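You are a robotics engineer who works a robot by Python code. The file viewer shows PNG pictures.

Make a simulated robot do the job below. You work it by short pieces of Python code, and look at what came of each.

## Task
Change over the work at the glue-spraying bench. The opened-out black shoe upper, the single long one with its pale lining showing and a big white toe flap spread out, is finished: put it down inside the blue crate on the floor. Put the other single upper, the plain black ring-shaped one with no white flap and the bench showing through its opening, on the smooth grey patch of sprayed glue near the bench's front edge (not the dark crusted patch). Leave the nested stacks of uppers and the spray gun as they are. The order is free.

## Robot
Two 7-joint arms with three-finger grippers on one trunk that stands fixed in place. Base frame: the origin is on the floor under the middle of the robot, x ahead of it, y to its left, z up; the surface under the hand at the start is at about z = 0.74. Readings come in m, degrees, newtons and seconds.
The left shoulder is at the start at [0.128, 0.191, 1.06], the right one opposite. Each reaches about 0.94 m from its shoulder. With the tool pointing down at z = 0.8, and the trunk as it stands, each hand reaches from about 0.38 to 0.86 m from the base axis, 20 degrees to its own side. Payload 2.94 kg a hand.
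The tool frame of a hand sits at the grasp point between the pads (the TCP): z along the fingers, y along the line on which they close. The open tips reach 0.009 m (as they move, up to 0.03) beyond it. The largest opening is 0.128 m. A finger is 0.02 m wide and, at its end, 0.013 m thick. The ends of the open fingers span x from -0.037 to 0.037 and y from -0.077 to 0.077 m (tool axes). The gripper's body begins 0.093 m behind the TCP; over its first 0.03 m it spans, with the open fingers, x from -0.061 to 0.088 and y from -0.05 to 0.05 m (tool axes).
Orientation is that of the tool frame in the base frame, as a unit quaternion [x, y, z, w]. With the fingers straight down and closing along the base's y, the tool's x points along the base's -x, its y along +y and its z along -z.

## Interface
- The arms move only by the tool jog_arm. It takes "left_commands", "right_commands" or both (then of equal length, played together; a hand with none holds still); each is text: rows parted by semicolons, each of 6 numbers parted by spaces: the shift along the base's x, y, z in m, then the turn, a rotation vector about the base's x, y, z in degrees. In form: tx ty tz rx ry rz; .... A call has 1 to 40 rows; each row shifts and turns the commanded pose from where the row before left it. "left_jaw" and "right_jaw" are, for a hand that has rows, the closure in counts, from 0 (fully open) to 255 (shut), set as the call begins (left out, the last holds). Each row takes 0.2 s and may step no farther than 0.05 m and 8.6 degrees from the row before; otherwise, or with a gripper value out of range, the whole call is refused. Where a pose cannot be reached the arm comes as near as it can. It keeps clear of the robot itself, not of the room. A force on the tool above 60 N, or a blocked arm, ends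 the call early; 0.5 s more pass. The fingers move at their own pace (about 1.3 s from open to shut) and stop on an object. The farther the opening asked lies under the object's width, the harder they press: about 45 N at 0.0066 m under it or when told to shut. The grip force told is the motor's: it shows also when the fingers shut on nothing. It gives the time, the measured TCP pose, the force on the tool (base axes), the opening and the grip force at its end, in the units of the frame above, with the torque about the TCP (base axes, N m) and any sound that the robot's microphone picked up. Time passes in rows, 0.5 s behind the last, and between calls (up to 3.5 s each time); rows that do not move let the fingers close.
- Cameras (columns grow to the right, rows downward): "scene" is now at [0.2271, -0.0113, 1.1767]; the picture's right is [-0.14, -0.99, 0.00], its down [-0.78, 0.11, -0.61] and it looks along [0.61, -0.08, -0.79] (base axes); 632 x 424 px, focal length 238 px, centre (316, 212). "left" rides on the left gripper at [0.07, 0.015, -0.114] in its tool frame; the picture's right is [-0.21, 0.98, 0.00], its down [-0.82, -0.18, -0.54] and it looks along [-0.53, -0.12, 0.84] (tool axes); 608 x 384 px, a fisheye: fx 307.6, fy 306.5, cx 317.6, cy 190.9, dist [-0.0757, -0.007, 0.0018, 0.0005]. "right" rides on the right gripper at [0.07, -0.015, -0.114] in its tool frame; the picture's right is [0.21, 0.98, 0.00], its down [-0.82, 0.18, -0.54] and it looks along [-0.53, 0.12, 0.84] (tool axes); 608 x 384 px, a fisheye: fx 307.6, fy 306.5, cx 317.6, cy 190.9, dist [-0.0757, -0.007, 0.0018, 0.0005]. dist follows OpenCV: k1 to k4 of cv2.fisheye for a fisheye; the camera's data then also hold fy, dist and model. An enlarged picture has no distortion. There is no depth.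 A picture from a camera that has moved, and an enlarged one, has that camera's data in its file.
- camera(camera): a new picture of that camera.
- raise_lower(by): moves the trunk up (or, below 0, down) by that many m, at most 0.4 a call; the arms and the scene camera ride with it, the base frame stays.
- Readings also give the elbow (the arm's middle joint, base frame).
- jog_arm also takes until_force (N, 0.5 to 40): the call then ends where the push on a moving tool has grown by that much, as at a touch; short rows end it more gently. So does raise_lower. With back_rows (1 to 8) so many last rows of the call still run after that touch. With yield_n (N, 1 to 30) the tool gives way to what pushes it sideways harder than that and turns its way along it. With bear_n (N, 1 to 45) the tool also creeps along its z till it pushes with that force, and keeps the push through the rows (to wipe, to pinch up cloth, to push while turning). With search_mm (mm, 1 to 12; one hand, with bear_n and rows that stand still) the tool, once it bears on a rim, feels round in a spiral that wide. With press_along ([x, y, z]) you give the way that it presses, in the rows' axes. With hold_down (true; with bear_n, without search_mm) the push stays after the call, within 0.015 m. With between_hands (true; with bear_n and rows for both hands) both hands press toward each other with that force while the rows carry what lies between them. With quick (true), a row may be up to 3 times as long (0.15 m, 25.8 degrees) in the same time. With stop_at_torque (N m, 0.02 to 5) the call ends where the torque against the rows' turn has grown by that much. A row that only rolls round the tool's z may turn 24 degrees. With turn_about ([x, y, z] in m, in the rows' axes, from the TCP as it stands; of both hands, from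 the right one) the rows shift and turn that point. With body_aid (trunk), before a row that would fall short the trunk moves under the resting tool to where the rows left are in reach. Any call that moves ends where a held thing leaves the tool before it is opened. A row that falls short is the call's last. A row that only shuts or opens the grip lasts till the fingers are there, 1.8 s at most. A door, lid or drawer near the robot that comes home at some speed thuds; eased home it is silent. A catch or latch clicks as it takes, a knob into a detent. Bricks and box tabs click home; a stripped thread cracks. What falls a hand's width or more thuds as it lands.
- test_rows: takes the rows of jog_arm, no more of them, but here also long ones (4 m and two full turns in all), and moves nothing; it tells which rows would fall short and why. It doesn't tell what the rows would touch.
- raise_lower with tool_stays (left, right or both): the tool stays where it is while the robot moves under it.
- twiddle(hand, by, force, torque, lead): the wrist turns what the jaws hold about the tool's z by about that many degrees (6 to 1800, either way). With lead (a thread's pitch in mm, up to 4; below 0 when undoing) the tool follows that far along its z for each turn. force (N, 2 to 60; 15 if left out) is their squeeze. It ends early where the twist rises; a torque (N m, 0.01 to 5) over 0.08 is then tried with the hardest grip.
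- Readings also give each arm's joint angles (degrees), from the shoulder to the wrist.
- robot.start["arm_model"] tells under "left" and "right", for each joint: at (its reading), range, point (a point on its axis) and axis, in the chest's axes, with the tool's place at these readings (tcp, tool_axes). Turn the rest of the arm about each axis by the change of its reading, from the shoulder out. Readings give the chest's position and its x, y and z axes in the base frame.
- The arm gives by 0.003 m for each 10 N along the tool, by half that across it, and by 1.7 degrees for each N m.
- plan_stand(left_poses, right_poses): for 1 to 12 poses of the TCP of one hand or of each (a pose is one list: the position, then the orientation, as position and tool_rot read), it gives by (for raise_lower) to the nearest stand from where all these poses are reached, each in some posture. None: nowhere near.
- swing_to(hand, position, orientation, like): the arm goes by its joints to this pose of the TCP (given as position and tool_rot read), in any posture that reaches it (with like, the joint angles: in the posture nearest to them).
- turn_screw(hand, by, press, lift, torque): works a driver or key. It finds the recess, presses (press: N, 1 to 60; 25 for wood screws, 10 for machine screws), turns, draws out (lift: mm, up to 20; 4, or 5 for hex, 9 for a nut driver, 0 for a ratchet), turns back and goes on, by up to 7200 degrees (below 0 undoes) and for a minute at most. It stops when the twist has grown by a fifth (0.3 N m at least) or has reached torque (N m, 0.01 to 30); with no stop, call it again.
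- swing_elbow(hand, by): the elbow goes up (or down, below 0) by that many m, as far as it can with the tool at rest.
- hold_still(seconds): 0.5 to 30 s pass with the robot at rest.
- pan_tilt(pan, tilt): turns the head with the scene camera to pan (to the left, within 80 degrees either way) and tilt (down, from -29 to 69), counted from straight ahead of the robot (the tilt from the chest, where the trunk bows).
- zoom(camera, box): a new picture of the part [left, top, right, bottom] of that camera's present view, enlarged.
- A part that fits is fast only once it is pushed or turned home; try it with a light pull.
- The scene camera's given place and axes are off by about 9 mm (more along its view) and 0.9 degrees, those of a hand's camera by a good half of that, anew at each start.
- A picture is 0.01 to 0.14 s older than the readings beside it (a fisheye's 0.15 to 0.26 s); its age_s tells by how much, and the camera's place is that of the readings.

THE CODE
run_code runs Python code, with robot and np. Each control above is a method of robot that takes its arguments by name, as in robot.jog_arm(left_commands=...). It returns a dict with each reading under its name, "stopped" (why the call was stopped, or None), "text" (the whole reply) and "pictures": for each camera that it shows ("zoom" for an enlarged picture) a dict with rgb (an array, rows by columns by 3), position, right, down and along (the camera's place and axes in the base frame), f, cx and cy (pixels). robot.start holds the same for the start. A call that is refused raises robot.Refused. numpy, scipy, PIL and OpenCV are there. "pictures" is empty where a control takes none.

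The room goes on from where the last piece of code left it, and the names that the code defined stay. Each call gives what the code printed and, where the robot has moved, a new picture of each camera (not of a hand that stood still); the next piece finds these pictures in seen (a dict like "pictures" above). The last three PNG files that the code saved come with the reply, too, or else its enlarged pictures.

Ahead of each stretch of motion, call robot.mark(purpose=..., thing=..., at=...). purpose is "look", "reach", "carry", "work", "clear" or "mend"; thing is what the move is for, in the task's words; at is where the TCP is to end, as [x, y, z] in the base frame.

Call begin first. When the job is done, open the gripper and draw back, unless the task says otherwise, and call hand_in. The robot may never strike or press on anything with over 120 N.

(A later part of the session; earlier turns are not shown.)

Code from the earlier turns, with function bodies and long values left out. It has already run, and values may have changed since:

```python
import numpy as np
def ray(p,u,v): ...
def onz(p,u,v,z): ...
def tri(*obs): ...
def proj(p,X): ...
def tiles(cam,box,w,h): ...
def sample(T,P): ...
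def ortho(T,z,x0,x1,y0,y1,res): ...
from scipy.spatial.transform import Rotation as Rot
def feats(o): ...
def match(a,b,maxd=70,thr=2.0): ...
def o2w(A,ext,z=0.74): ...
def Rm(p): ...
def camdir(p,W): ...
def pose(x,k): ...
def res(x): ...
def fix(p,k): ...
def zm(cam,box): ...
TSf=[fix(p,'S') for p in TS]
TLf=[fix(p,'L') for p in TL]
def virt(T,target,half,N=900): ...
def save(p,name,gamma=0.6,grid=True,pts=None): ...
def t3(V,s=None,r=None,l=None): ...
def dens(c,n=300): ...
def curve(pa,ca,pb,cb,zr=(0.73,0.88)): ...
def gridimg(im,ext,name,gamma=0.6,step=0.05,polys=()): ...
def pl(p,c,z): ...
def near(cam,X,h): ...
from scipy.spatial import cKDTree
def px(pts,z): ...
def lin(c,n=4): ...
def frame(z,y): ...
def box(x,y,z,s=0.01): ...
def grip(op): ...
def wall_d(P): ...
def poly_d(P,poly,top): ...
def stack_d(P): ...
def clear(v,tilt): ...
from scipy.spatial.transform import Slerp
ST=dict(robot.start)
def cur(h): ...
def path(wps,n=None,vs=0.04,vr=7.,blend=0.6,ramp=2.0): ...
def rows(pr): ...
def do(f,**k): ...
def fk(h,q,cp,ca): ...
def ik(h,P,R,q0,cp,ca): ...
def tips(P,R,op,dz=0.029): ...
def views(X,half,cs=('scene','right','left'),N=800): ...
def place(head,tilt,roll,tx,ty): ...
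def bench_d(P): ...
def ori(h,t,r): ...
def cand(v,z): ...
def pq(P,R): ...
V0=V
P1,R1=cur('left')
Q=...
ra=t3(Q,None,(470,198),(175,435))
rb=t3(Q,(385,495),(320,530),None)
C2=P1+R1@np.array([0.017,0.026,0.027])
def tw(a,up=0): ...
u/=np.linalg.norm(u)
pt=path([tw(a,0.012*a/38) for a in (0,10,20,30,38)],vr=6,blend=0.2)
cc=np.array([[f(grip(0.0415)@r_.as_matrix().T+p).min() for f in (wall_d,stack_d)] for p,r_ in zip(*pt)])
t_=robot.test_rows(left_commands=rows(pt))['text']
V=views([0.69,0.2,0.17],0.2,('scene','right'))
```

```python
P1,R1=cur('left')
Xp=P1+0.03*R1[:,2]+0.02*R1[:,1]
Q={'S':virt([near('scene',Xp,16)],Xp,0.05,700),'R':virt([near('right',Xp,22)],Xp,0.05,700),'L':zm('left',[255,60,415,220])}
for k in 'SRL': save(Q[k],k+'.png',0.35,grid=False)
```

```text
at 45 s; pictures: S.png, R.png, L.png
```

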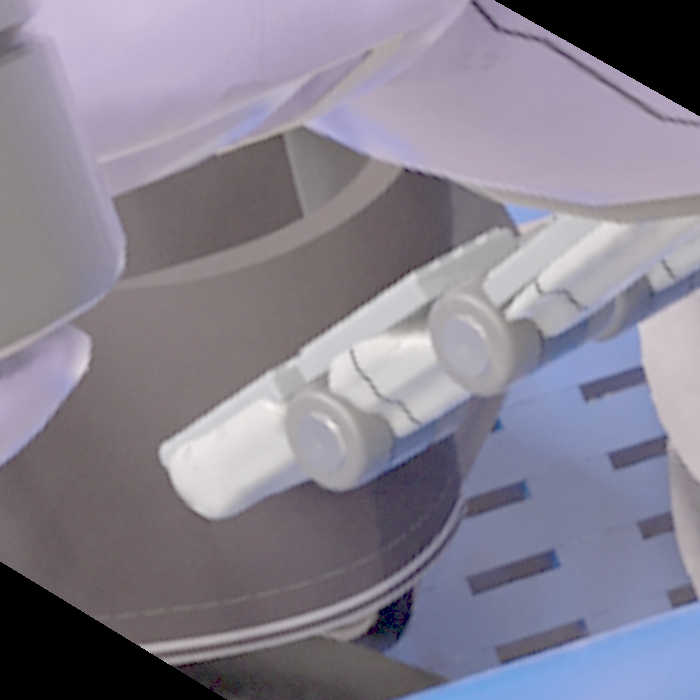

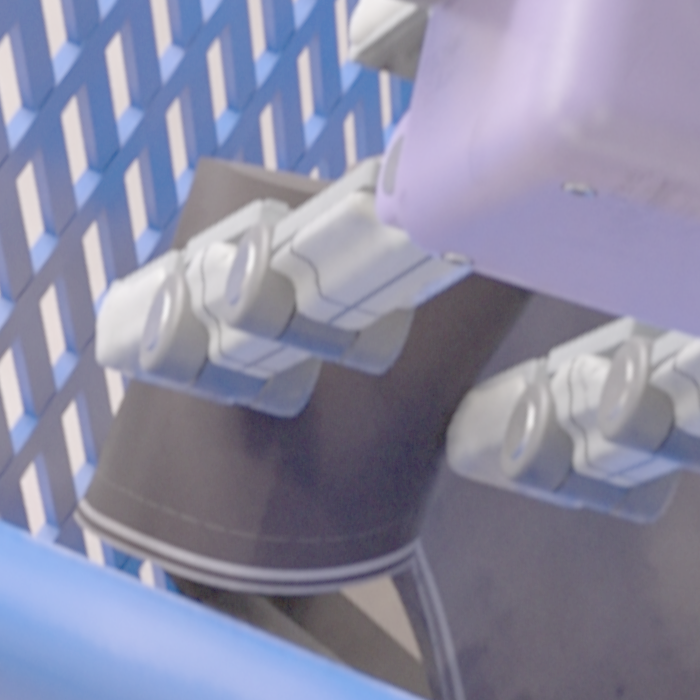

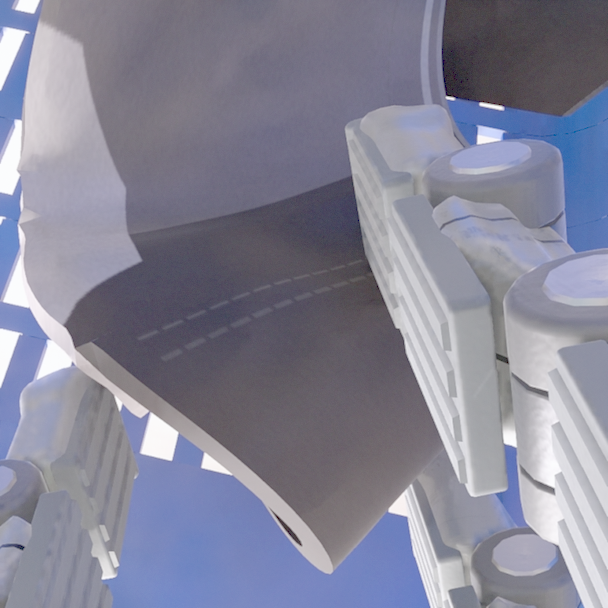

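```python
def grip2(op,h='right'):
    hh=op/2;ext=np.sqrt(0.057**2-(hh-0.02)**2)-0.036;P=[];cy=-.015 if h=='right' else .015
    for xc,s in((-.027,1),(.027,1),(0,-1)):
        P+=[box((xc-.01,xc+.01),(s*hh,s*(hh+.014)),(ext-.015,ext+.009),.007),box((xc-.011,xc+.011),(s*hh,s*(hh+.026)),(ext-.07,ext-.017),.008),box((xc-.011,xc+.011),(s*0.02,s*max(.05,hh+.02)),(-.093,-.07))]
    P+=[box((-.047,.047),(-.052,.052),(-.16,-.093),0.013),box((-.066,-.047),(-.025,.025),(-.16,-.10),0.013),box((.05,.09),(cy-.018,cy+.018),(-.14,-.098)),box((-.05,.05),(-.05,.05),(-.28,-.16),0.02)]
    return np.concatenate(P)
def dirv(az,dn): az,dn=np.radians([az,dn]);return np.array([np.cos(az)*np.cos(dn),np.sin(az)*np.cos(dn),-np.sin(dn)])
# hanging shape at t=31
for n,a in dict(collar_apex=((457,342),(400,348),None),far_c=((325,455),(292,388),None),near_c=((462,392),(400,415),None),rim_apex=((457,212),(425,232),(265,458))).items(): print(n,t3(V0,*a))
for z in (0.38,0.35,0.32,0.29): print(z,[onz(V0['S'],*q,z).round(3) for q in [(400,375),(365,412),(325,455),(335,350),(310,400)]])
c=curve(V0['S'],[(440,350),(400,377),(365,412),(325,457),(297,490)],V0['R'],[(412,352),(385,342),(355,338),(320,362),(290,390),(265,420)],(0.15,0.45))
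c=curve(V0['R'],[(412,370),(400,410),(380,445),(350,475)],V0['S'],[(462,345),(460,395),(430,450),(400,500),(380,520)],(0.15,0.45))
c=curve(V0['R'],[(490,250),(497,300),(497,350),(487,410),(478,440)],V0['L'],[(160,345),(165,300),(188,255),(225,205),(258,177),(272,177)],(0.2,0.47))
P2,R2=cur('right');P1,R1=cur('left')
def lpose(F,az,tilt):
    R=frame(dirv(az+180,90-tilt),dirv(az+180,0));return np.array(F)-R@np.array([0,0.028,0.029]),R
def rpose(X,az,dn): return np.array(X),frame(dirv(az,dn),dirv(az+90,0))
for F,tl,dn,dz in [([0.70,0.175,0.41],15,40,0.085),([0.70,0.175,0.42],15,35,0.08),([0.70,0.175,0.43],15,30,0.075),([0.70,0.175,0.41],15,45,0.095)]:
    PL,RL=lpose(F,35,tl);PR,RR=rpose(np.array(F)+[-0.012,0.012,-dz],40,dn)
    WL=grip2(0.0415,'left')@RL.T+PL
    print(dn,[(cKDTree(WL).query(grip2(o)@RR.T+PR)[0].min().round(3),wall_d(grip2(o)@RR.T+PR).min().round(3),stack_d(grip2(o)@RR.T+PR).min().round(3)) for o in (0.128,0.04,0.01)],stack_d(WL).min().round(3),robot.plan_stand(left_poses=[pq(PL,RL)],right_poses=[pq(PR,RR)])['by'])
```

```text
collar_apex (array([0.6837, 0.1582, 0.3987]), [0.0007, 0.0007])
far_c (array([0.6373, 0.2217, 0.2982]), [0.0002, 0.0002])
near_c (array([0.6825, 0.1524, 0.3448]), [0.0031, 0.0031])
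rim_apex (array([0.7105, 0.174 , 0.4708]), [0.0051, 0.007, 0.0027])
0.38 [array([0.662, 0.184, 0.38 ]), array([0.633, 0.192, 0.38 ]), array([0.599, 0.201, 0.38 ]), array([0.663, 0.224, 0.38 ]), array([0.627, 0.223, 0.38 ])]
0.35 [array([0.679, 0.191, 0.35 ]), array([0.648, 0.199, 0.35 ]), array([0.613, 0.208, 0.35 ]), array([0.679, 0.232, 0.35 ]), array([0.642, 0.231, 0.35 ])]
0.32 [array([0.695, 0.198, 0.32 ]), array([0.663, 0.207, 0.32 ]), array([0.627, 0.216, 0.32 ]), array([0.695, 0.241, 0.32 ]), array([0.657, 0.24 , 0.32 ])]
0.29 [array([0.711, 0.205, 0.29 ]), array([0.678, 0.214, 0.29 ]), array([0.641, 0.224, 0.29 ]), array([0.712, 0.25 , 0.29 ]), array([0.672, 0.249, 0.29 ])]
(440, 350) [0.6759 0.1653 0.3985] 0.1
(400, 377) [0.6579 0.1816 0.386 ] 0.2
(365, 412) [0.6492 0.1998 0.3475] 0.3
(325, 457) [0.6363 0.2213 0.298 ] 0.3
(297, 490) [0.6277 0.2383 0.256 ] 0.3
(412, 370) [0.6901 0.1572 0.3745] 0.1
(400, 410) [0.6817 0.1542 0.343 ] 0.1
(380, 445) [0.6733 0.1657 0.2935] 0.2
(350, 475) [0.6568 0.1763 0.2525] 0.1
(490, 250) [0.7458 0.1817 0.427 ] 2.7
(497, 300) [0.7513 0.1792 0.3825] 0.2
(497, 350) [0.7463 0.1643 0.3555] 0.2
(487, 410) [0.7391 0.1569 0.307 ] 0.1
(478, 440) [0.7367 0.1609 0.269 ] 0.0
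40 [(np.float64(0.024), np.float64(0.011), np.float64(0.068)), (np.float64(0.024), np.float64(0.019), np.float64(0.094)), (np.float64(0.024), np.float64(0.019), np.float64(0.108))] 0.071 None
35 [(np.float64(0.033), np.float64(0.02), np.float64(0.078)), (np.float64(0.027), np.float64(0.022), np.float64(0.099)), (np.float64(0.026), np.float64(0.022), np.float64(0.113))] 0.074 None
30 [(np.float64(0.04), np.float64(0.026), np.float64(0.089)), (np.float64(0.027), np.float64(0.026), np.float64(0.107)), (np.float64(0.026), np.float64(0.026), np.float64(0.12))] 0.076 None
45 [(np.float64(0.016), np.float64(0.008), np.float64(0.063)), (np.float64(0.016), np.float64(0.021), np.float64(0.091)), (np.float64(0.016), np.float64(0.021), np.float64(0.105))] 0.071 None
at 45 s; pictures: scene
```

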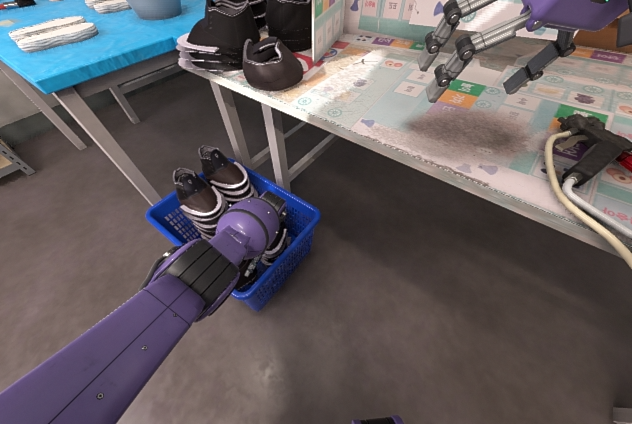

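```python
def ab(a,b,z): return np.array([0.5715+(a+b)/2**.5,0.1765+(a-b)/2**.5,z])
def lp(F,R,op=0.0415):
    ext=np.sqrt(0.057**2-(op/2-0.02)**2)-0.036
    return np.array(F)-R@np.array([0,op/2+0.002,ext+0.007]),R
P1,R1=cur('left');F0=P1+R1@np.array([0,0.0227,0.028]);print(F0)
RA=frame(dirv(215,80),dirv(325,0));FA=ab(0.07,0.08,0.215)
sl=Slerp([0,1],Rot.from_matrix([R1,RA]))
pt=path([lp(F0+(FA-F0)*t,sl(t).as_matrix()) for t in np.linspace(0,1,6)],vr=7,blend=0.2)
cc=np.array([[f(grip2(0.0415,'left')@r_.as_matrix().T+p).min() for f in (wall_d,stack_d)] for p,r_ in zip(*pt)]);print(cc.T.round(3))
t_=robot.test_rows(left_commands=rows(pt))['text'];print(t_)
```

```text
[0.64733543 0.16307679 0.24593021]
[[0.02  0.021 0.022 0.024 0.027 0.029 0.031 0.033 0.036 0.037 0.035 0.034
  0.034 0.033 0.032 0.032]
 [0.066 0.065 0.062 0.058 0.054 0.055 0.058 0.061 0.066 0.068 0.068 0.066
  0.063 0.065 0.068 0.069]]
every row is in reach
at 45 s; pictures: scene
```

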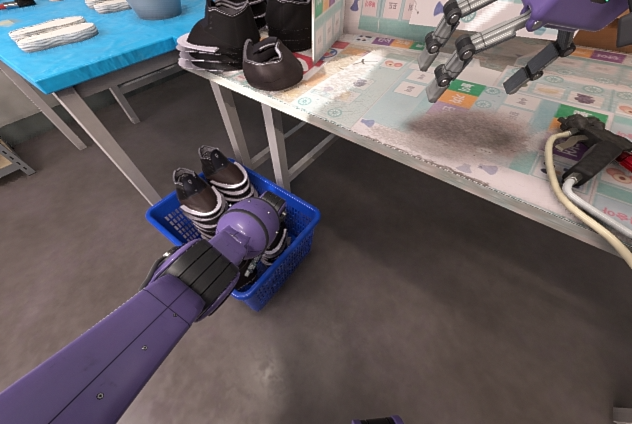

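```python
FA=ab(0.055,0.07,0.222)
pt=path([lp(F0+(FA-F0)*t,sl(t).as_matrix()) for t in np.linspace(0,1,6)],vr=7.5,blend=0.2)
cc=np.array([[f(grip2(0.0415,'left')@r_.as_matrix().T+p).min() for f in (wall_d,stack_d)] for p,r_ in zip(*pt)]);print(cc.min(0))
t_=robot.test_rows(left_commands=rows(pt))['text'];print(t_)
if t_.startswith('every') and cc.min()>0.012:
    robot.mark(purpose='mend',thing='opened-out black shoe upper',at=[float(v) for v in pt[0][-1]])
    r=do(robot.jog_arm,left_commands=rows(pt))
```

```text
[0.02042503 0.05716791]
every row is in reach
clock: 48.6
left_position: [0.6463, 0.1829, 0.2511]
left_tool_rot: [0.885, 0.458, -0.086, 0.008]
left_contact_force: [0.4, -0.3, -0.3]
left_moment: [-0.01, -0.03, 0.01]
left_opening: 0.0415
left_gripper_force: 0.2
left_joint angles: [74.2, 32.0, -28.4, 50.3, -132.7, 76.8, 72.2]
left_elbow: [0.3836, 0.2876, 0.6205]
right_position: [0.5994, -0.2815, 0.8463]
right_tool_rot: [0.013, 0.982, 0.075, 0.172]
right_contact_force: [0.3, 0.3, -0.2]
right_moment: [0.02, 0.0, -0.03]
right_opening: 0.1279
right_gripper_force: 0.0
right_joint angles: [76.9, 95.0, -1.7, 118.3, 96.3, -95.0, 49.7]
right_elbow: [0.3038, -0.5263, 0.9191]
left joints allow a turn about the tool's z of: [250.0, -110.0]
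trunk travel left (down, up): [-0.12, 0.427]
chest position: [0.1217, 0.0009, 0.9115]
chest axes: [[0.7173, 0.0, -0.6968], [0.0, 1.0, 0.0], [0.6968, 0.0001, 0.7173]]
head pan, tilt: [-7.9, 52.3]
at 49 s; pictures: scene, left
```

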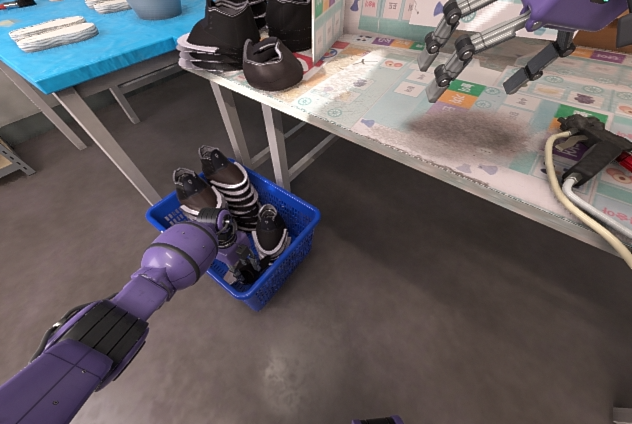

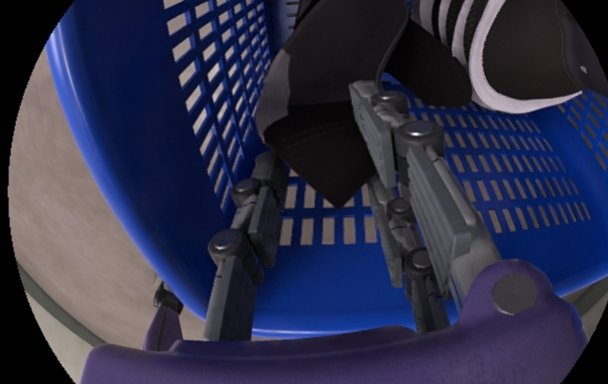

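```python
V=views([0.68,0.2,0.17],0.17,('scene','right'))
V['L']=zm('left',[140,0,500,300])
for k in 'SRL': save(V[k],k+'.png',0.4)
```

```text
at 49 s; pictures: S.png, R.png, L.png
```

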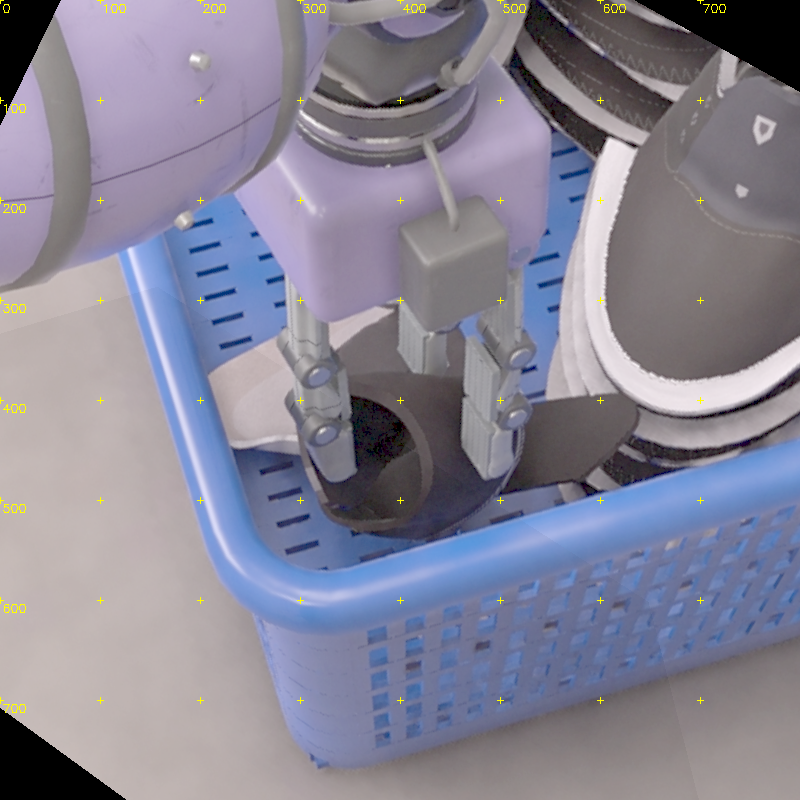

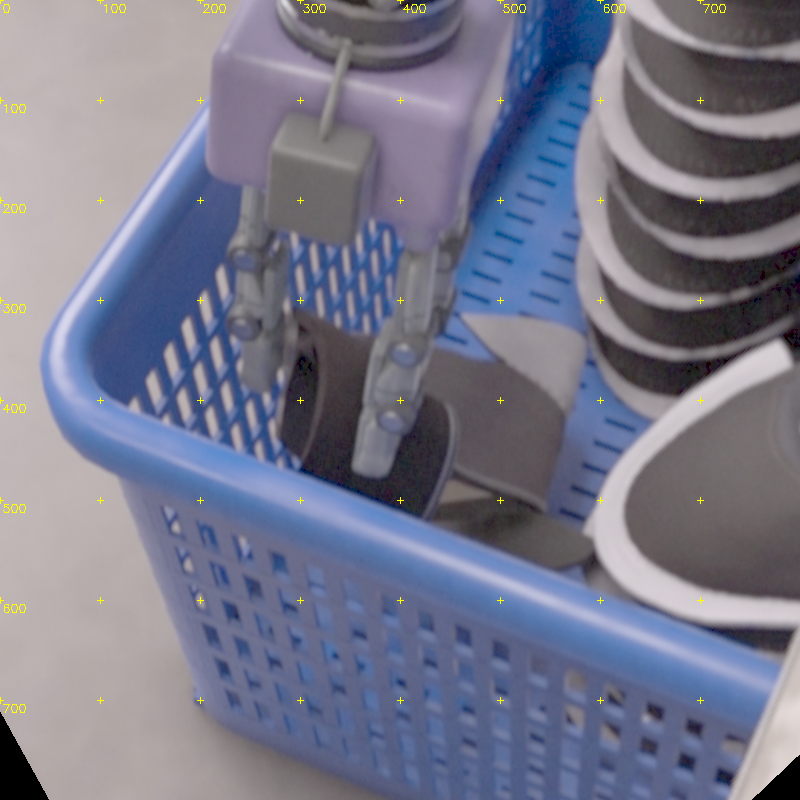

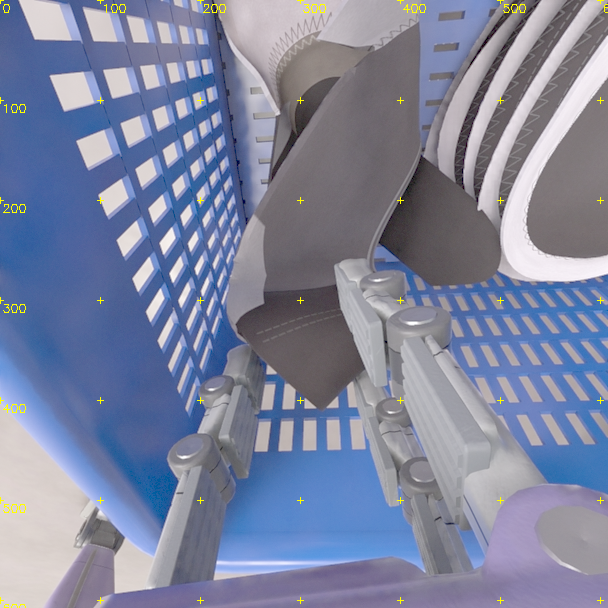

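```python
P1,R1=cur('left')
Xp=P1+0.03*R1[:,2]+0.005*R1[:,1]
Q={'S':virt([near('scene',Xp,22)],Xp,0.055,700),'R':virt([near('right',Xp,17)]+V['TR'],Xp,0.055,700),'L':zm('left',[240,40,420,220])}
for k in 'SRL': save(Q[k],k+'.png',0.35,pts=tips(P1,R1,0.0415,0.029))
```

```text
at 49 s; pictures: S.png, R.png, L.png
```

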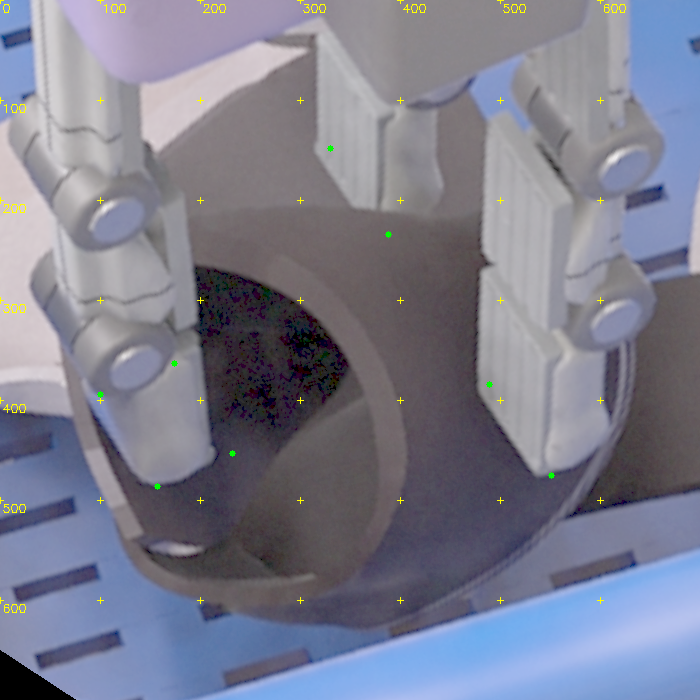

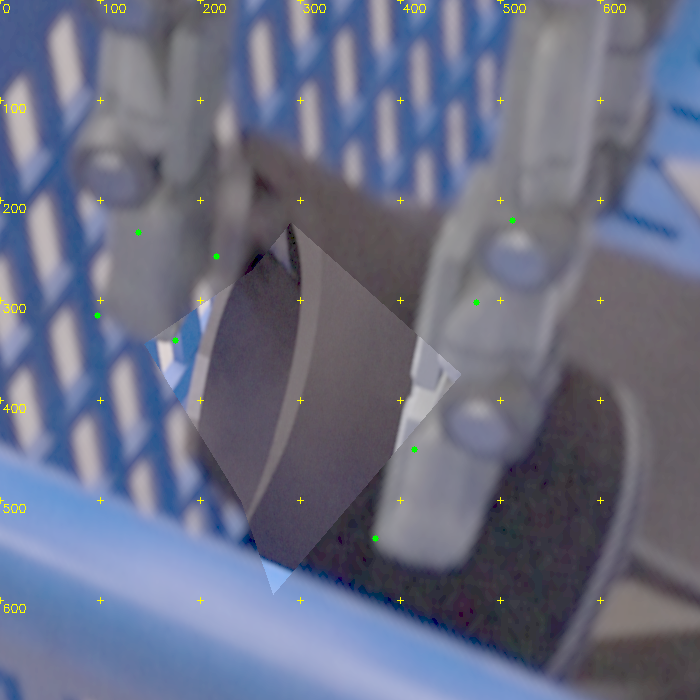

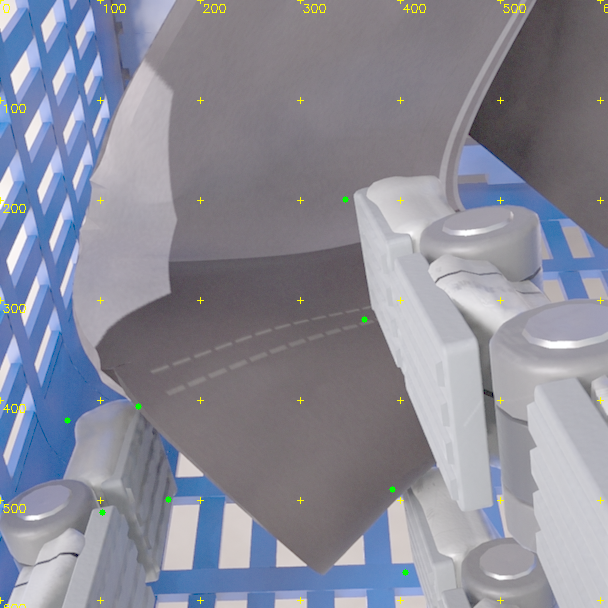

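```python
T=lambda X:((np.array(X)-P1)@R1).round(4)
for n,a in dict(rim=((405,450),(305,390),(322,575)),rimSL=((405,450),None,(322,575)),collar=((632,370),(648,440),None),f1=((540,477),(375,552),None)).items():
    X,e_=t3(Q,*a);print(n,T(X),e_)
c=curve(Q['L'],[(120,385),(180,440),(250,510),(300,558),(322,575)],Q['S'],[(200,235),(280,255),(340,300),(385,365),(405,440),(400,510),(370,565),(320,600),(260,612)],(0.2,0.27));print(T(c))
c=curve(Q['S'],[(632,350),(628,410),(600,475),(550,535),(480,592)],Q['R'],[(570,355),(620,380),(648,440),(640,520),(605,600),(555,680)],(0.12,0.26));print(T(c))
F0=P1+R1@np.array([0,0.0227,0.028])
for az in (150,165,180,195,210,225,240,255,270):
    RB=frame(dirv(az+180,22),dirv(az,0));FB=ab(0.16,0.09,0.30)
    sl=Slerp([0,1],Rot.from_matrix([R1,RB]))
    pt=path([lp(F0+(FB-F0)*min(1,t*1.5),sl(t).as_matrix()) for t in np.linspace(0,1,7)],vr=7.5,blend=0.2)
    cc=np.array([[f(grip2(0.06,'left')@r_.as_matrix().T+p).min() for f in (wall_d,stack_d)] for p,r_ in zip(*pt)])
    print(az,len(cc),cc.min(0).round(3),robot.test_rows(left_commands=rows(pt))['text'][:200])
```

```text
rim [-0.0255  0.003   0.0186] [0.0039, 0.003, 0.0021]
rimSL [-0.0273  0.0028  0.0214] [0.0022, 0.0022]
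collar [-0.011   0.05    0.0324] [0.0109, 0.0109]
f1 [-0.0335  0.0207  0.0348] [0.0007, 0.0007]
(120, 385) [0.6423 0.2101 0.2375] 49.0
(180, 440) [0.644  0.1991 0.243 ] 1.3
(250, 510) [0.6162 0.1611 0.2085] 0.2
(300, 558) [0.6293 0.1592 0.231 ] 0.5
(322, 575) [0.6347 0.159  0.239 ] 22.6
[[ 0.0219 -0.0181  0.0115]
 [ 0.0131 -0.0108  0.0068]
 [-0.0278 -0.009   0.0483]
 [-0.0256  0.0013  0.0245]
 [-0.024   0.0052  0.0158]]
(632, 350) [0.6805 0.1432 0.192 ] 0.6
(628, 410) [0.6751 0.1408 0.182 ] 0.7
(600, 475) [0.6701 0.1428 0.165 ] 0.8
(550, 535) [0.6668 0.1496 0.1415] 60.0
(480, 592) [0.661  0.1595 0.12  ] 117.7
[[-0.0033  0.0546  0.057 ]
 [-0.0067  0.0522  0.0678]
 [-0.0052  0.0482  0.0851]
 [ 0.0022  0.0431  0.1081]
 [ 0.0103  0.034   0.1292]]
150 27 [-0.04   0.041] left hand would fall short: row 7, 8, 9, 10, 11, 12, 13, 14, 15, 16, 17 (row 7: the arm is stretched; short by 0.005 m and 4.0 degrees; another posture of the arm reaches the last pose; with body_aid 
165 26 [0.013 0.049] left hand would fall short: row 14, 15, 16, 17, 18, 19, 20, 21, 22, 23, 24 (row 14: the arm would meet the robot's body; short by 0.003 m and 3.0 degrees; another posture of the arm reaches the last p
180 24 [0.013 0.052] left hand would fall short: row 15, 16, 17, 18, 19, 20, 21, 22 (row 15: the arm would meet the robot's body; short by 0.008 m and 7.0 degrees; another posture of the arm reaches the last pose; with bo
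195 23 [0.013 0.054] left hand would fall short: row 15, 16, 17, 18, 19, 20, 21 (row 15: the arm would meet the robot's body; short by 0.002 m and 4.0 degrees; another posture of the arm reaches the last pose; with body_a
210 21 [0.013 0.057] left hand would fall short: row 15, 16, 17, 18, 19 (row 15: the arm would meet the robot's body; short by 0.002 m and 6.0 degrees; another posture of the arm reaches the last pose; with body_aid the r
225 19 [0.013 0.054] left hand would fall short: row 15, 16, 17 (row 15: the arm would meet the robot's body; short by 0.002 m and 7.0 degrees; another posture of the arm reaches the last pose; with body_aid the robot loo
240 18 [0.013 0.05 ] left hand would fall short: row 10, 11, 12, 13, 14, 15, 16 (row 10: the arm would meet the robot's body; short by 0.003 m and 2.0 degrees; another posture of the arm reaches the last pose; with body_a
255 16 [0.013 0.045] left hand would fall short: row 6, 7, 8, 9, 10, 11, 12, 13, 14 (row 6: the arm would meet the robot's body; short by 0.01 m and 5.0 degrees; the last pose is in reach with the trunk moved by -0.1 m; w
270 15 [0.013 0.034] left hand would fall short: row 5, 6, 7, 8, 9, 10, 11, 12, 13 (row 5: the arm would meet the robot's body; short by 0.012 m and 5.0 degrees; no clear posture reaches the last pose from here; with body
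at 49 s; pictures: scene
```

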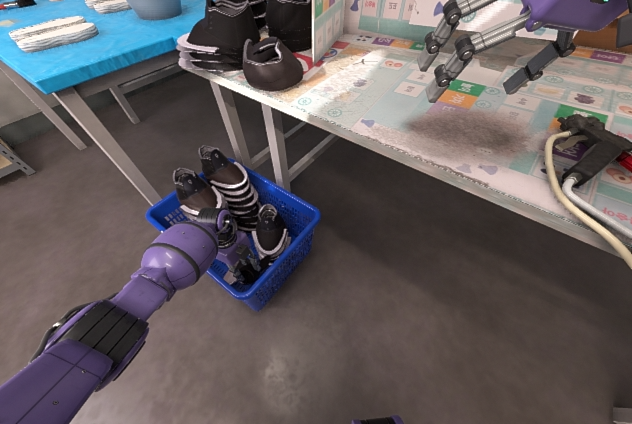

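```python
def lo_(az,tl): return frame(dirv(az+180,90-tl),dirv(az,0))
opts={
'ccw':[(F0,R1),([0.68,0.19,0.29],lo_(20,5)),([0.70,0.235,0.345],lo_(70,22)),([0.70,0.245,0.335],lo_(100,40)),([0.695,0.23,0.305],lo_(102,45)),([0.668,0.125,0.26],lo_(102,55))],
'cw':[(F0,R1),([0.68,0.19,0.275],lo_(250,0)),([0.71,0.21,0.325],lo_(185,8)),([0.71,0.235,0.345],lo_(140,25)),([0.705,0.245,0.335],lo_(108,42)),([0.70,0.23,0.305],lo_(105,46)),([0.67,0.125,0.26],lo_(105,55))]}
PT={}
for k,w in opts.items():
    pt=path([lp(*x_) for x_ in w],vs=0.022,vr=8.2,blend=0.5);PT[k]=pt
    cc=np.array([[f(grip2(0.06,'left')@r_.as_matrix().T+p).min() for f in (wall_d,stack_d)] for p,r_ in zip(*pt)])
    print(k,len(cc),cc.T.round(3),robot.test_rows(left_commands=rows(pt))['text'])
    q=np.array(ST['left_joint angles']);cp,ca=np.array(ST['chest position']),ST['chest axes']
    for i,(p,r_) in enumerate(zip(*pt)):
        q,e_=ik('left',p,r_.as_matrix(),q,cp,ca)
        if i%4==0 or i==len(cc)-1: print(q.round(),round(e_,1))
```

```text
ccw 28 [[0.013 0.014 0.016 0.02  0.025 0.031 0.037 0.039 0.043 0.051 0.052 0.049
  0.046 0.045 0.047 0.047 0.044 0.042 0.04  0.033 0.022 0.017 0.016 0.016
  0.02  0.018 0.01  0.01 ]
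 [0.076 0.078 0.084 0.092 0.094 0.089 0.088 0.089 0.093 0.097 0.098 0.083
  0.071 0.062 0.056 0.057 0.054 0.059 0.067 0.073 0.073 0.077 0.082 0.091
  0.099 0.091 0.084 0.082]] every row is in reach
[  74.   32.  -28.   50. -133.   77.   72.] 0.0
[  72.   33.  -24.   59. -137.   82.   98.] 0.0
[  71.   32.  -18.   66. -144.   89.  131.] 0.0
[  74.   32.   -6.   60. -138.   94.  149.] 0.0
[  73.   32.    8.   56. -132.   94.  166.] 0.0
[  69.   25.   30.   53. -132.   90.  170.] 0.0
[  68.   19.   32.   49. -128.   85.  164.] 0.0
[  67.   16.   32.   46. -126.   82.  161.] 0.0
cw 38 [[0.013 0.014 0.016 0.017 0.018 0.02  0.024 0.028 0.034 0.04  0.047 0.056
  0.059 0.058 0.057 0.056 0.056 0.057 0.06  0.061 0.061 0.061 0.061 0.062
  0.064 0.064 0.059 0.051 0.044 0.035 0.025 0.019 0.018 0.017 0.02  0.017
  0.01  0.01 ]
 [0.076 0.076 0.075 0.076 0.077 0.077 0.075 0.075 0.078 0.084 0.084 0.081
  0.078 0.078 0.079 0.074 0.07  0.065 0.061 0.06  0.063 0.067 0.072 0.077
  0.083 0.09  0.089 0.086 0.083 0.079 0.075 0.077 0.082 0.091 0.098 0.091
  0.084 0.082]] left hand would fall short: row 30, 31, 32, 33, 34, 35, 36 (row 30: joint 7 at its end (1 is at the shoulder); short by 0.012 m and 3.0 degrees; another posture of the arm reaches the last pose; with body_aid the robot looks for a place from which the rows are in reach)
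[  74.   32.  -28.   50. -133.   77.   72.] 0.0
[  76.   35.  -33.   53. -132.   77.   52.] 0.0
[  77.   39.  -38.   58. -130.   76.   25.] 0.0
[  79.   44.  -43.   63. -128.   73.   -2.] 0.0
[  81.   47.  -48.   67. -127.   71.  -30.] 0.0
[  81.   53.  -51.   74. -124.   63.  -57.] 0.0
[  75.   62.  -50.   81. -114.   47.  -91.] 0.0
[  67.   59.  -37.   68.  -80.   48. -157.] 0.0
[  62.   44.  -17.   60.  -90.   60. -172.] 19.4
[  59.   38.  -19.   62.  -90.   53. -172.] 26.2
[  59.   38.  -19.   62.  -90.   53. -172.] 26.8
at 49 s; pictures: scene
```

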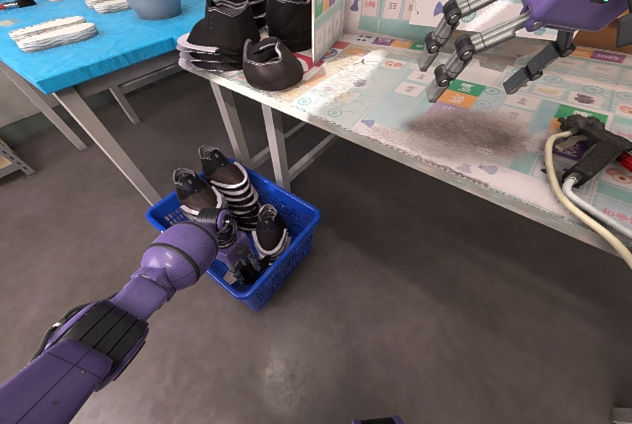

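```python
pt=path([lp(*x_) for x_ in opts['ccw'][:4]],vs=0.022,vr=7.5,blend=0.5)
t_=robot.test_rows(left_commands=rows(pt))['text'];print(t_)
if t_.startswith('every'):
    robot.mark(purpose='mend',thing='opened-out black shoe upper',at=[float(v) for v in pt[0][-1]])
    r=do(robot.jog_arm,left_commands=rows(pt),left_jaw=138)
```

```text
every row is in reach
clock: 53.5
left_position: [0.6989, 0.2463, 0.3705]
left_tool_rot: [-0.083, 0.936, -0.342, 0.03]
left_contact_force: [-0.4, 0.7, -0.4]
left_moment: [0.0, 0.0, 0.02]
left_opening: 0.0587
left_gripper_force: 0.0
left_joint angles: [69.2, 26.0, 28.3, 56.5, -133.5, 92.8, 172.7]
left_elbow: [0.3537, 0.2906, 0.5998]
right_position: [0.5992, -0.2815, 0.8464]
right_tool_rot: [0.013, 0.982, 0.074, 0.172]
right_contact_force: [0.4, -0.1, 1.0]
right_moment: [0.02, 0.0, -0.02]
right_opening: 0.1279
right_gripper_force: 0.1
right_joint angles: [77.0, 95.0, -1.7, 118.2, 96.3, -95.1, 49.8]
right_elbow: [0.3031, -0.5318, 0.9193]
left joints allow a turn about the tool's z of: [350.0, 0.0]
trunk travel left (down, up): [-0.12, 0.427]
chest position: [0.123, 0.0005, 0.9117]
chest axes: [[0.717, 0.0, -0.697], [0.0, 1.0, 0.0], [0.697, 0.0, 0.717]]
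head pan, tilt: [-7.9, 52.3]
at 53 s; pictures: scene, left
```

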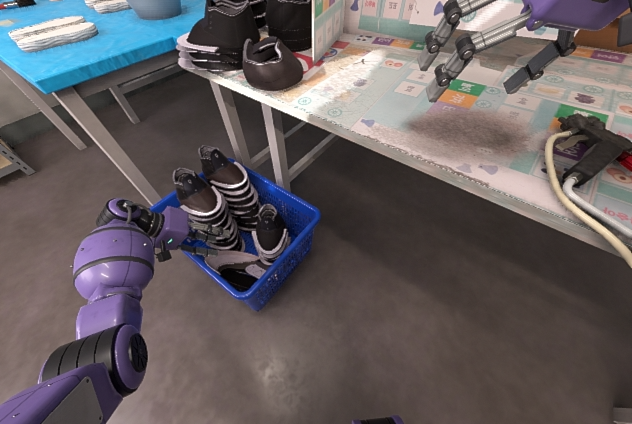

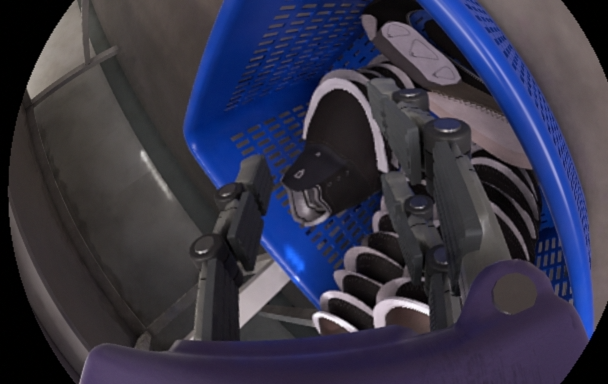

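```python
V=views([0.71,0.22,0.22],0.18,('scene','right'))
V['L']=zm('left',[140,0,500,300])
for k in 'SRL': save(V[k],k+'.png',0.4)
```

```text
at 53 s; pictures: S.png, R.png, L.png
```

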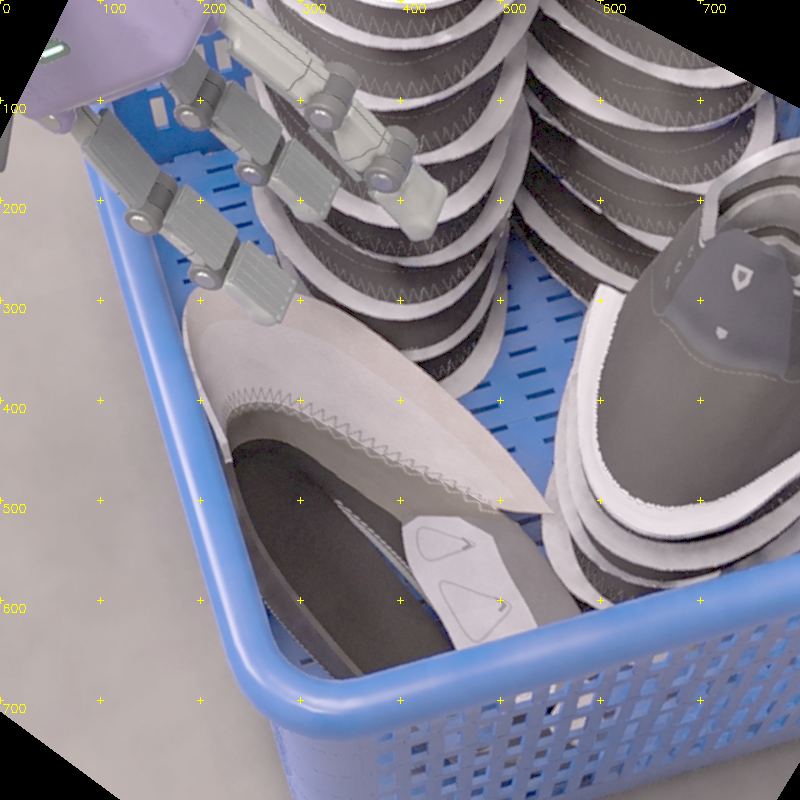

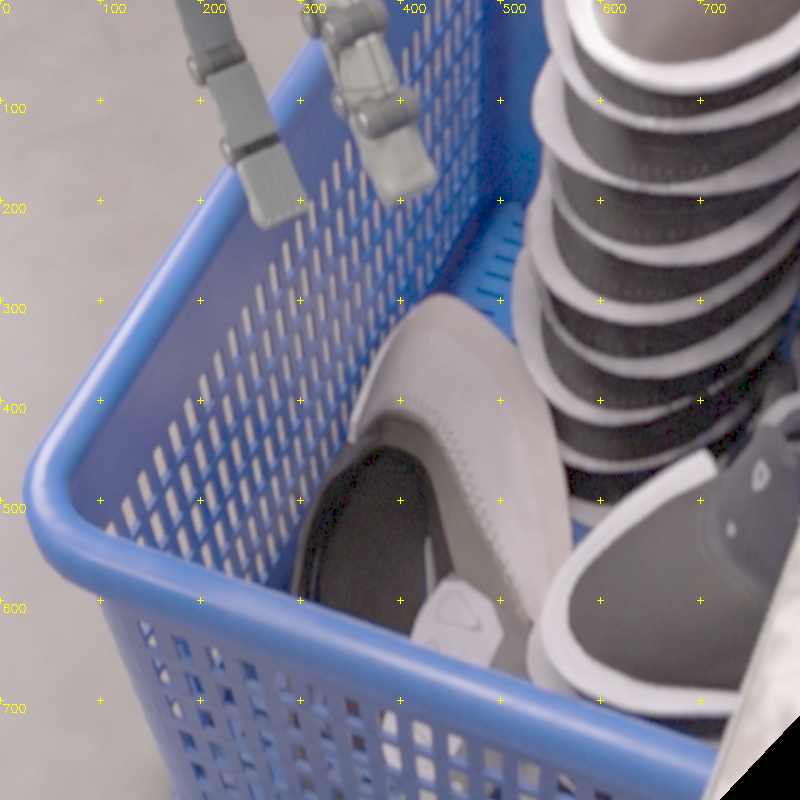

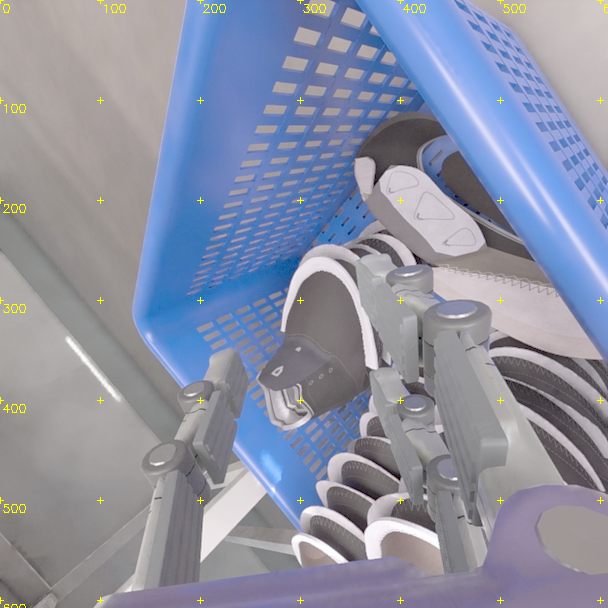

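```python
tipc=np.array([0.876,0.013,0.765])
for h,azs in (('right',(0,10,20)),('left',(0,-10,-20))):
  for pitch in (20,25,30,35,40):
    o=[]
    for az in azs:
        R=frame(dirv(az,90-pitch),dirv(90 if h=='right' else 270,0));P=tipc-0.025*R[:,2]
        o.append(robot.plan_stand(**{h+'_poses':[pq(P,R),pq(P-0.06*R[:,2],R)]})['by'])
    print(h,pitch,o)
e=(0.78,1.08,-0.15,0.15,0.0004)
gridimg(ortho(TSf,0.77,*e),e,'a.png',0.5);gridimg(ortho(TLf,0.77,*e),e,'b.png',0.5)
s=zm('scene',[130,130,400,311]);save(s,'c.png',0.6,pts=[[0.918,0.3416,0.4092],[1.0412,0.2638,0.4126],[0.824,0.107,0.2503],[0.8455,0.1799,0.1638],[0.8823,0.4019,0.326]])
```

```text
right 20 [None, None, None]
right 25 [None, None, None]
right 30 [None, None, None]
right 35 [0.2, 0.2, 0.2]
right 40 [0.2, 0.2, 0.1]
left 20 [None, None, None]
left 25 [None, None, None]
left 30 [None, None, None]
left 35 [None, None, None]
left 40 [None, 0.2, None]
at 53 s; pictures: scene, a.png, b.png, c.png
```

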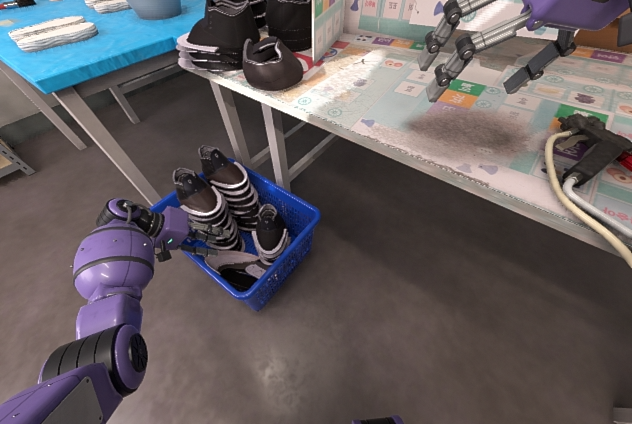

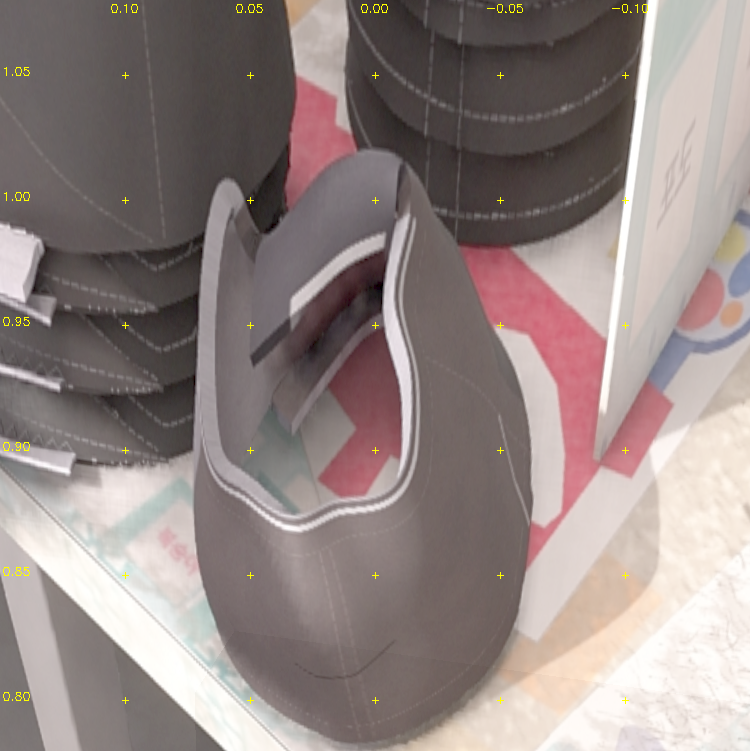

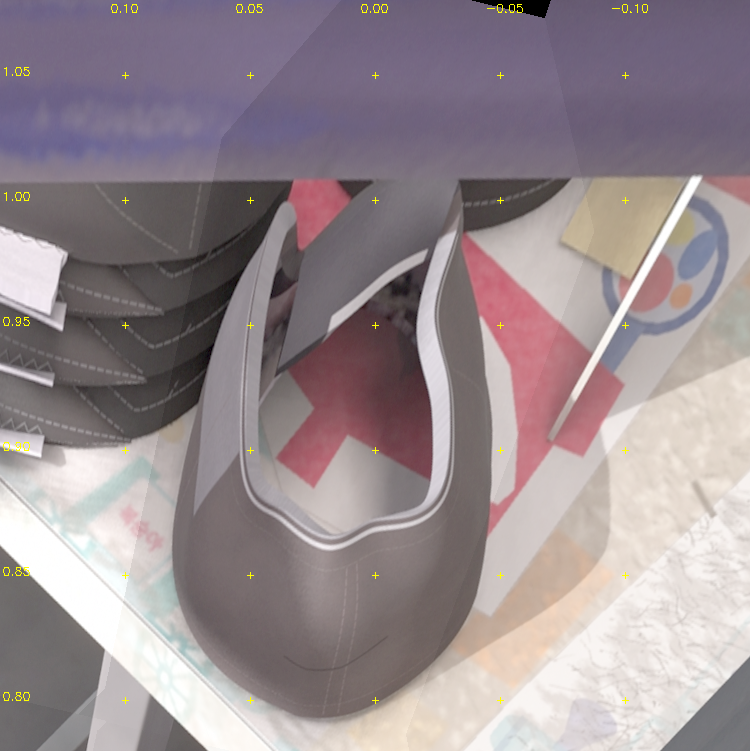

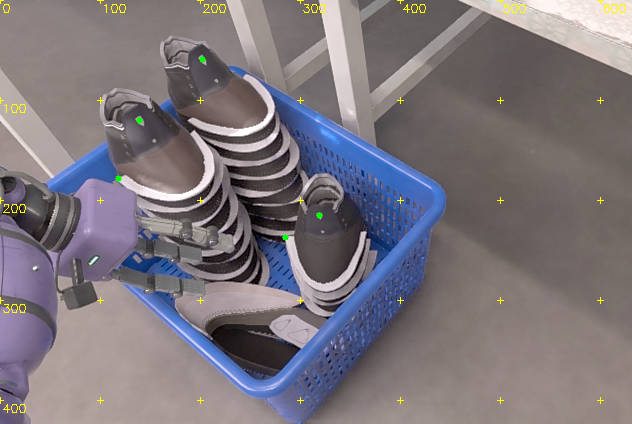

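```python
P1,R1=cur('left')
robot.mark(purpose='clear',thing='opened-out black shoe upper',at=[float(v) for v in P1+[0,0,0.17]])
r=do(robot.raise_lower,by=0.17)
P2,R2=cur('right')
for pitch in (22,26,30,35):
    for az in (0,12):
        R=frame(dirv(az,90-pitch),dirv(90,0));P=tipc-0.025*R[:,2]
        pr=path([(P2,R2),(P-0.11*R[:,2],R),(P,R)])
        print(pitch,az,robot.test_rows(right_commands=rows(pr))['text'][:330])
```

```text
clock: 56.1
left_position: [0.6989, 0.2447, 0.5394]
left_tool_rot: [-0.084, 0.936, -0.341, 0.03]
left_contact_force: [-0.3, -0.4, 0.6]
left_moment: [0.07, 0.03, -0.01]
left_opening: 0.0587
left_gripper_force: 0.1
left_joint angles: [70.9, 36.0, -4.4, 32.7, -105.1, 76.3, 169.7]
left_elbow: [0.367, 0.3285, 0.848]
right_position: [0.5997, -0.2817, 1.0151]
right_tool_rot: [0.014, 0.982, 0.075, 0.171]
right_contact_force: [0.7, 0.0, -0.6]
right_moment: [0.01, 0.02, 0.0]
right_opening: 0.1279
right_gripper_force: 0.1
right_joint angles: [79.1, 84.9, -12.6, 111.1, 89.5, -97.9, 46.4]
right_elbow: [0.2956, -0.5115, 1.0792]
trunk travel left (down, up): [-0.29, 0.257]
chest position: [0.0738, -0.0001, 1.0875]
chest axes: [[0.8187, 0.0001, -0.5742], [-0.0001, 1.0, 0.0], [0.5742, 0.0, 0.8187]]
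head pan, tilt: [-7.9, 52.3]
22 0 right hand would fall short: row 6, 7, 8, 9, 10, 11 (row 6: the arm would meet the robot's body; short by 0.029 m and 1.0 degrees; no clear posture reaches the last pose from here; it does with the tool turned by [20.0, -21.0, 8.0] degrees about the base axes; with body_aid the robot looks for a place from which the rows are in 
22 12 right hand would fall short: row 6, 8, 9, 10, 11 (row 6: the arm would meet the robot's body; short by 0.01 m and 0.0 degrees; no clear posture reaches the last pose from here; it does with the tool turned by [20.0, -21.0, 6.0] degrees about the base axes; with body_aid the robot looks for a place from which the rows are in reac
26 0 right hand would fall short: row 7, 9, 10, 11 (row 7: the arm would meet the robot's body; short by 0.019 m and 1.0 degrees; no clear posture reaches the last pose from here; it does with the tool turned by [0.0, -15.0, 0.0] degrees about the base axes; with body_aid the robot looks for a place from which the rows are in reach)
26 12 right hand would fall short: row 8, 10, 11 (row 8: the arm would meet the robot's body; short by 0.019 m and 0.0 degrees; no clear posture reaches the last pose from here; it does with the tool turned by [10.0, -11.0, 4.0] degrees about the base axes; with body_aid the robot looks for a place from which the rows are in reach)
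30 0 right hand would fall short: row 9, 11, 14, 15 (row 9: the arm would meet the robot's body; short by 0.008 m and 0.0 degrees; no clear posture reaches the last pose from here; it does with the tool turned by [9.0, -11.0, 5.0] degrees about the base axes; with body_aid the robot looks for a place from which the rows are in reach)
30 12 right hand would fall short: row 9, 14, 15 (row 9: the arm would meet the robot's body; short by 0.012 m and 0.0 degrees; no clear posture reaches the last pose from here; it does with the tool turned by [10.0, -11.0, 4.0] degrees about the base axes; with body_aid the robot looks for a place from which the rows are in reach)
35 0 right hand would fall short: row 14 (row 14: the arm would meet the robot's body; short by 0.009 m and 0.0 degrees; another posture of the arm reaches the last pose; with body_aid the robot looks for a place from which the rows are in reach)
35 12 every row is in reach
at 56 s; pictures: scene, right, left
```

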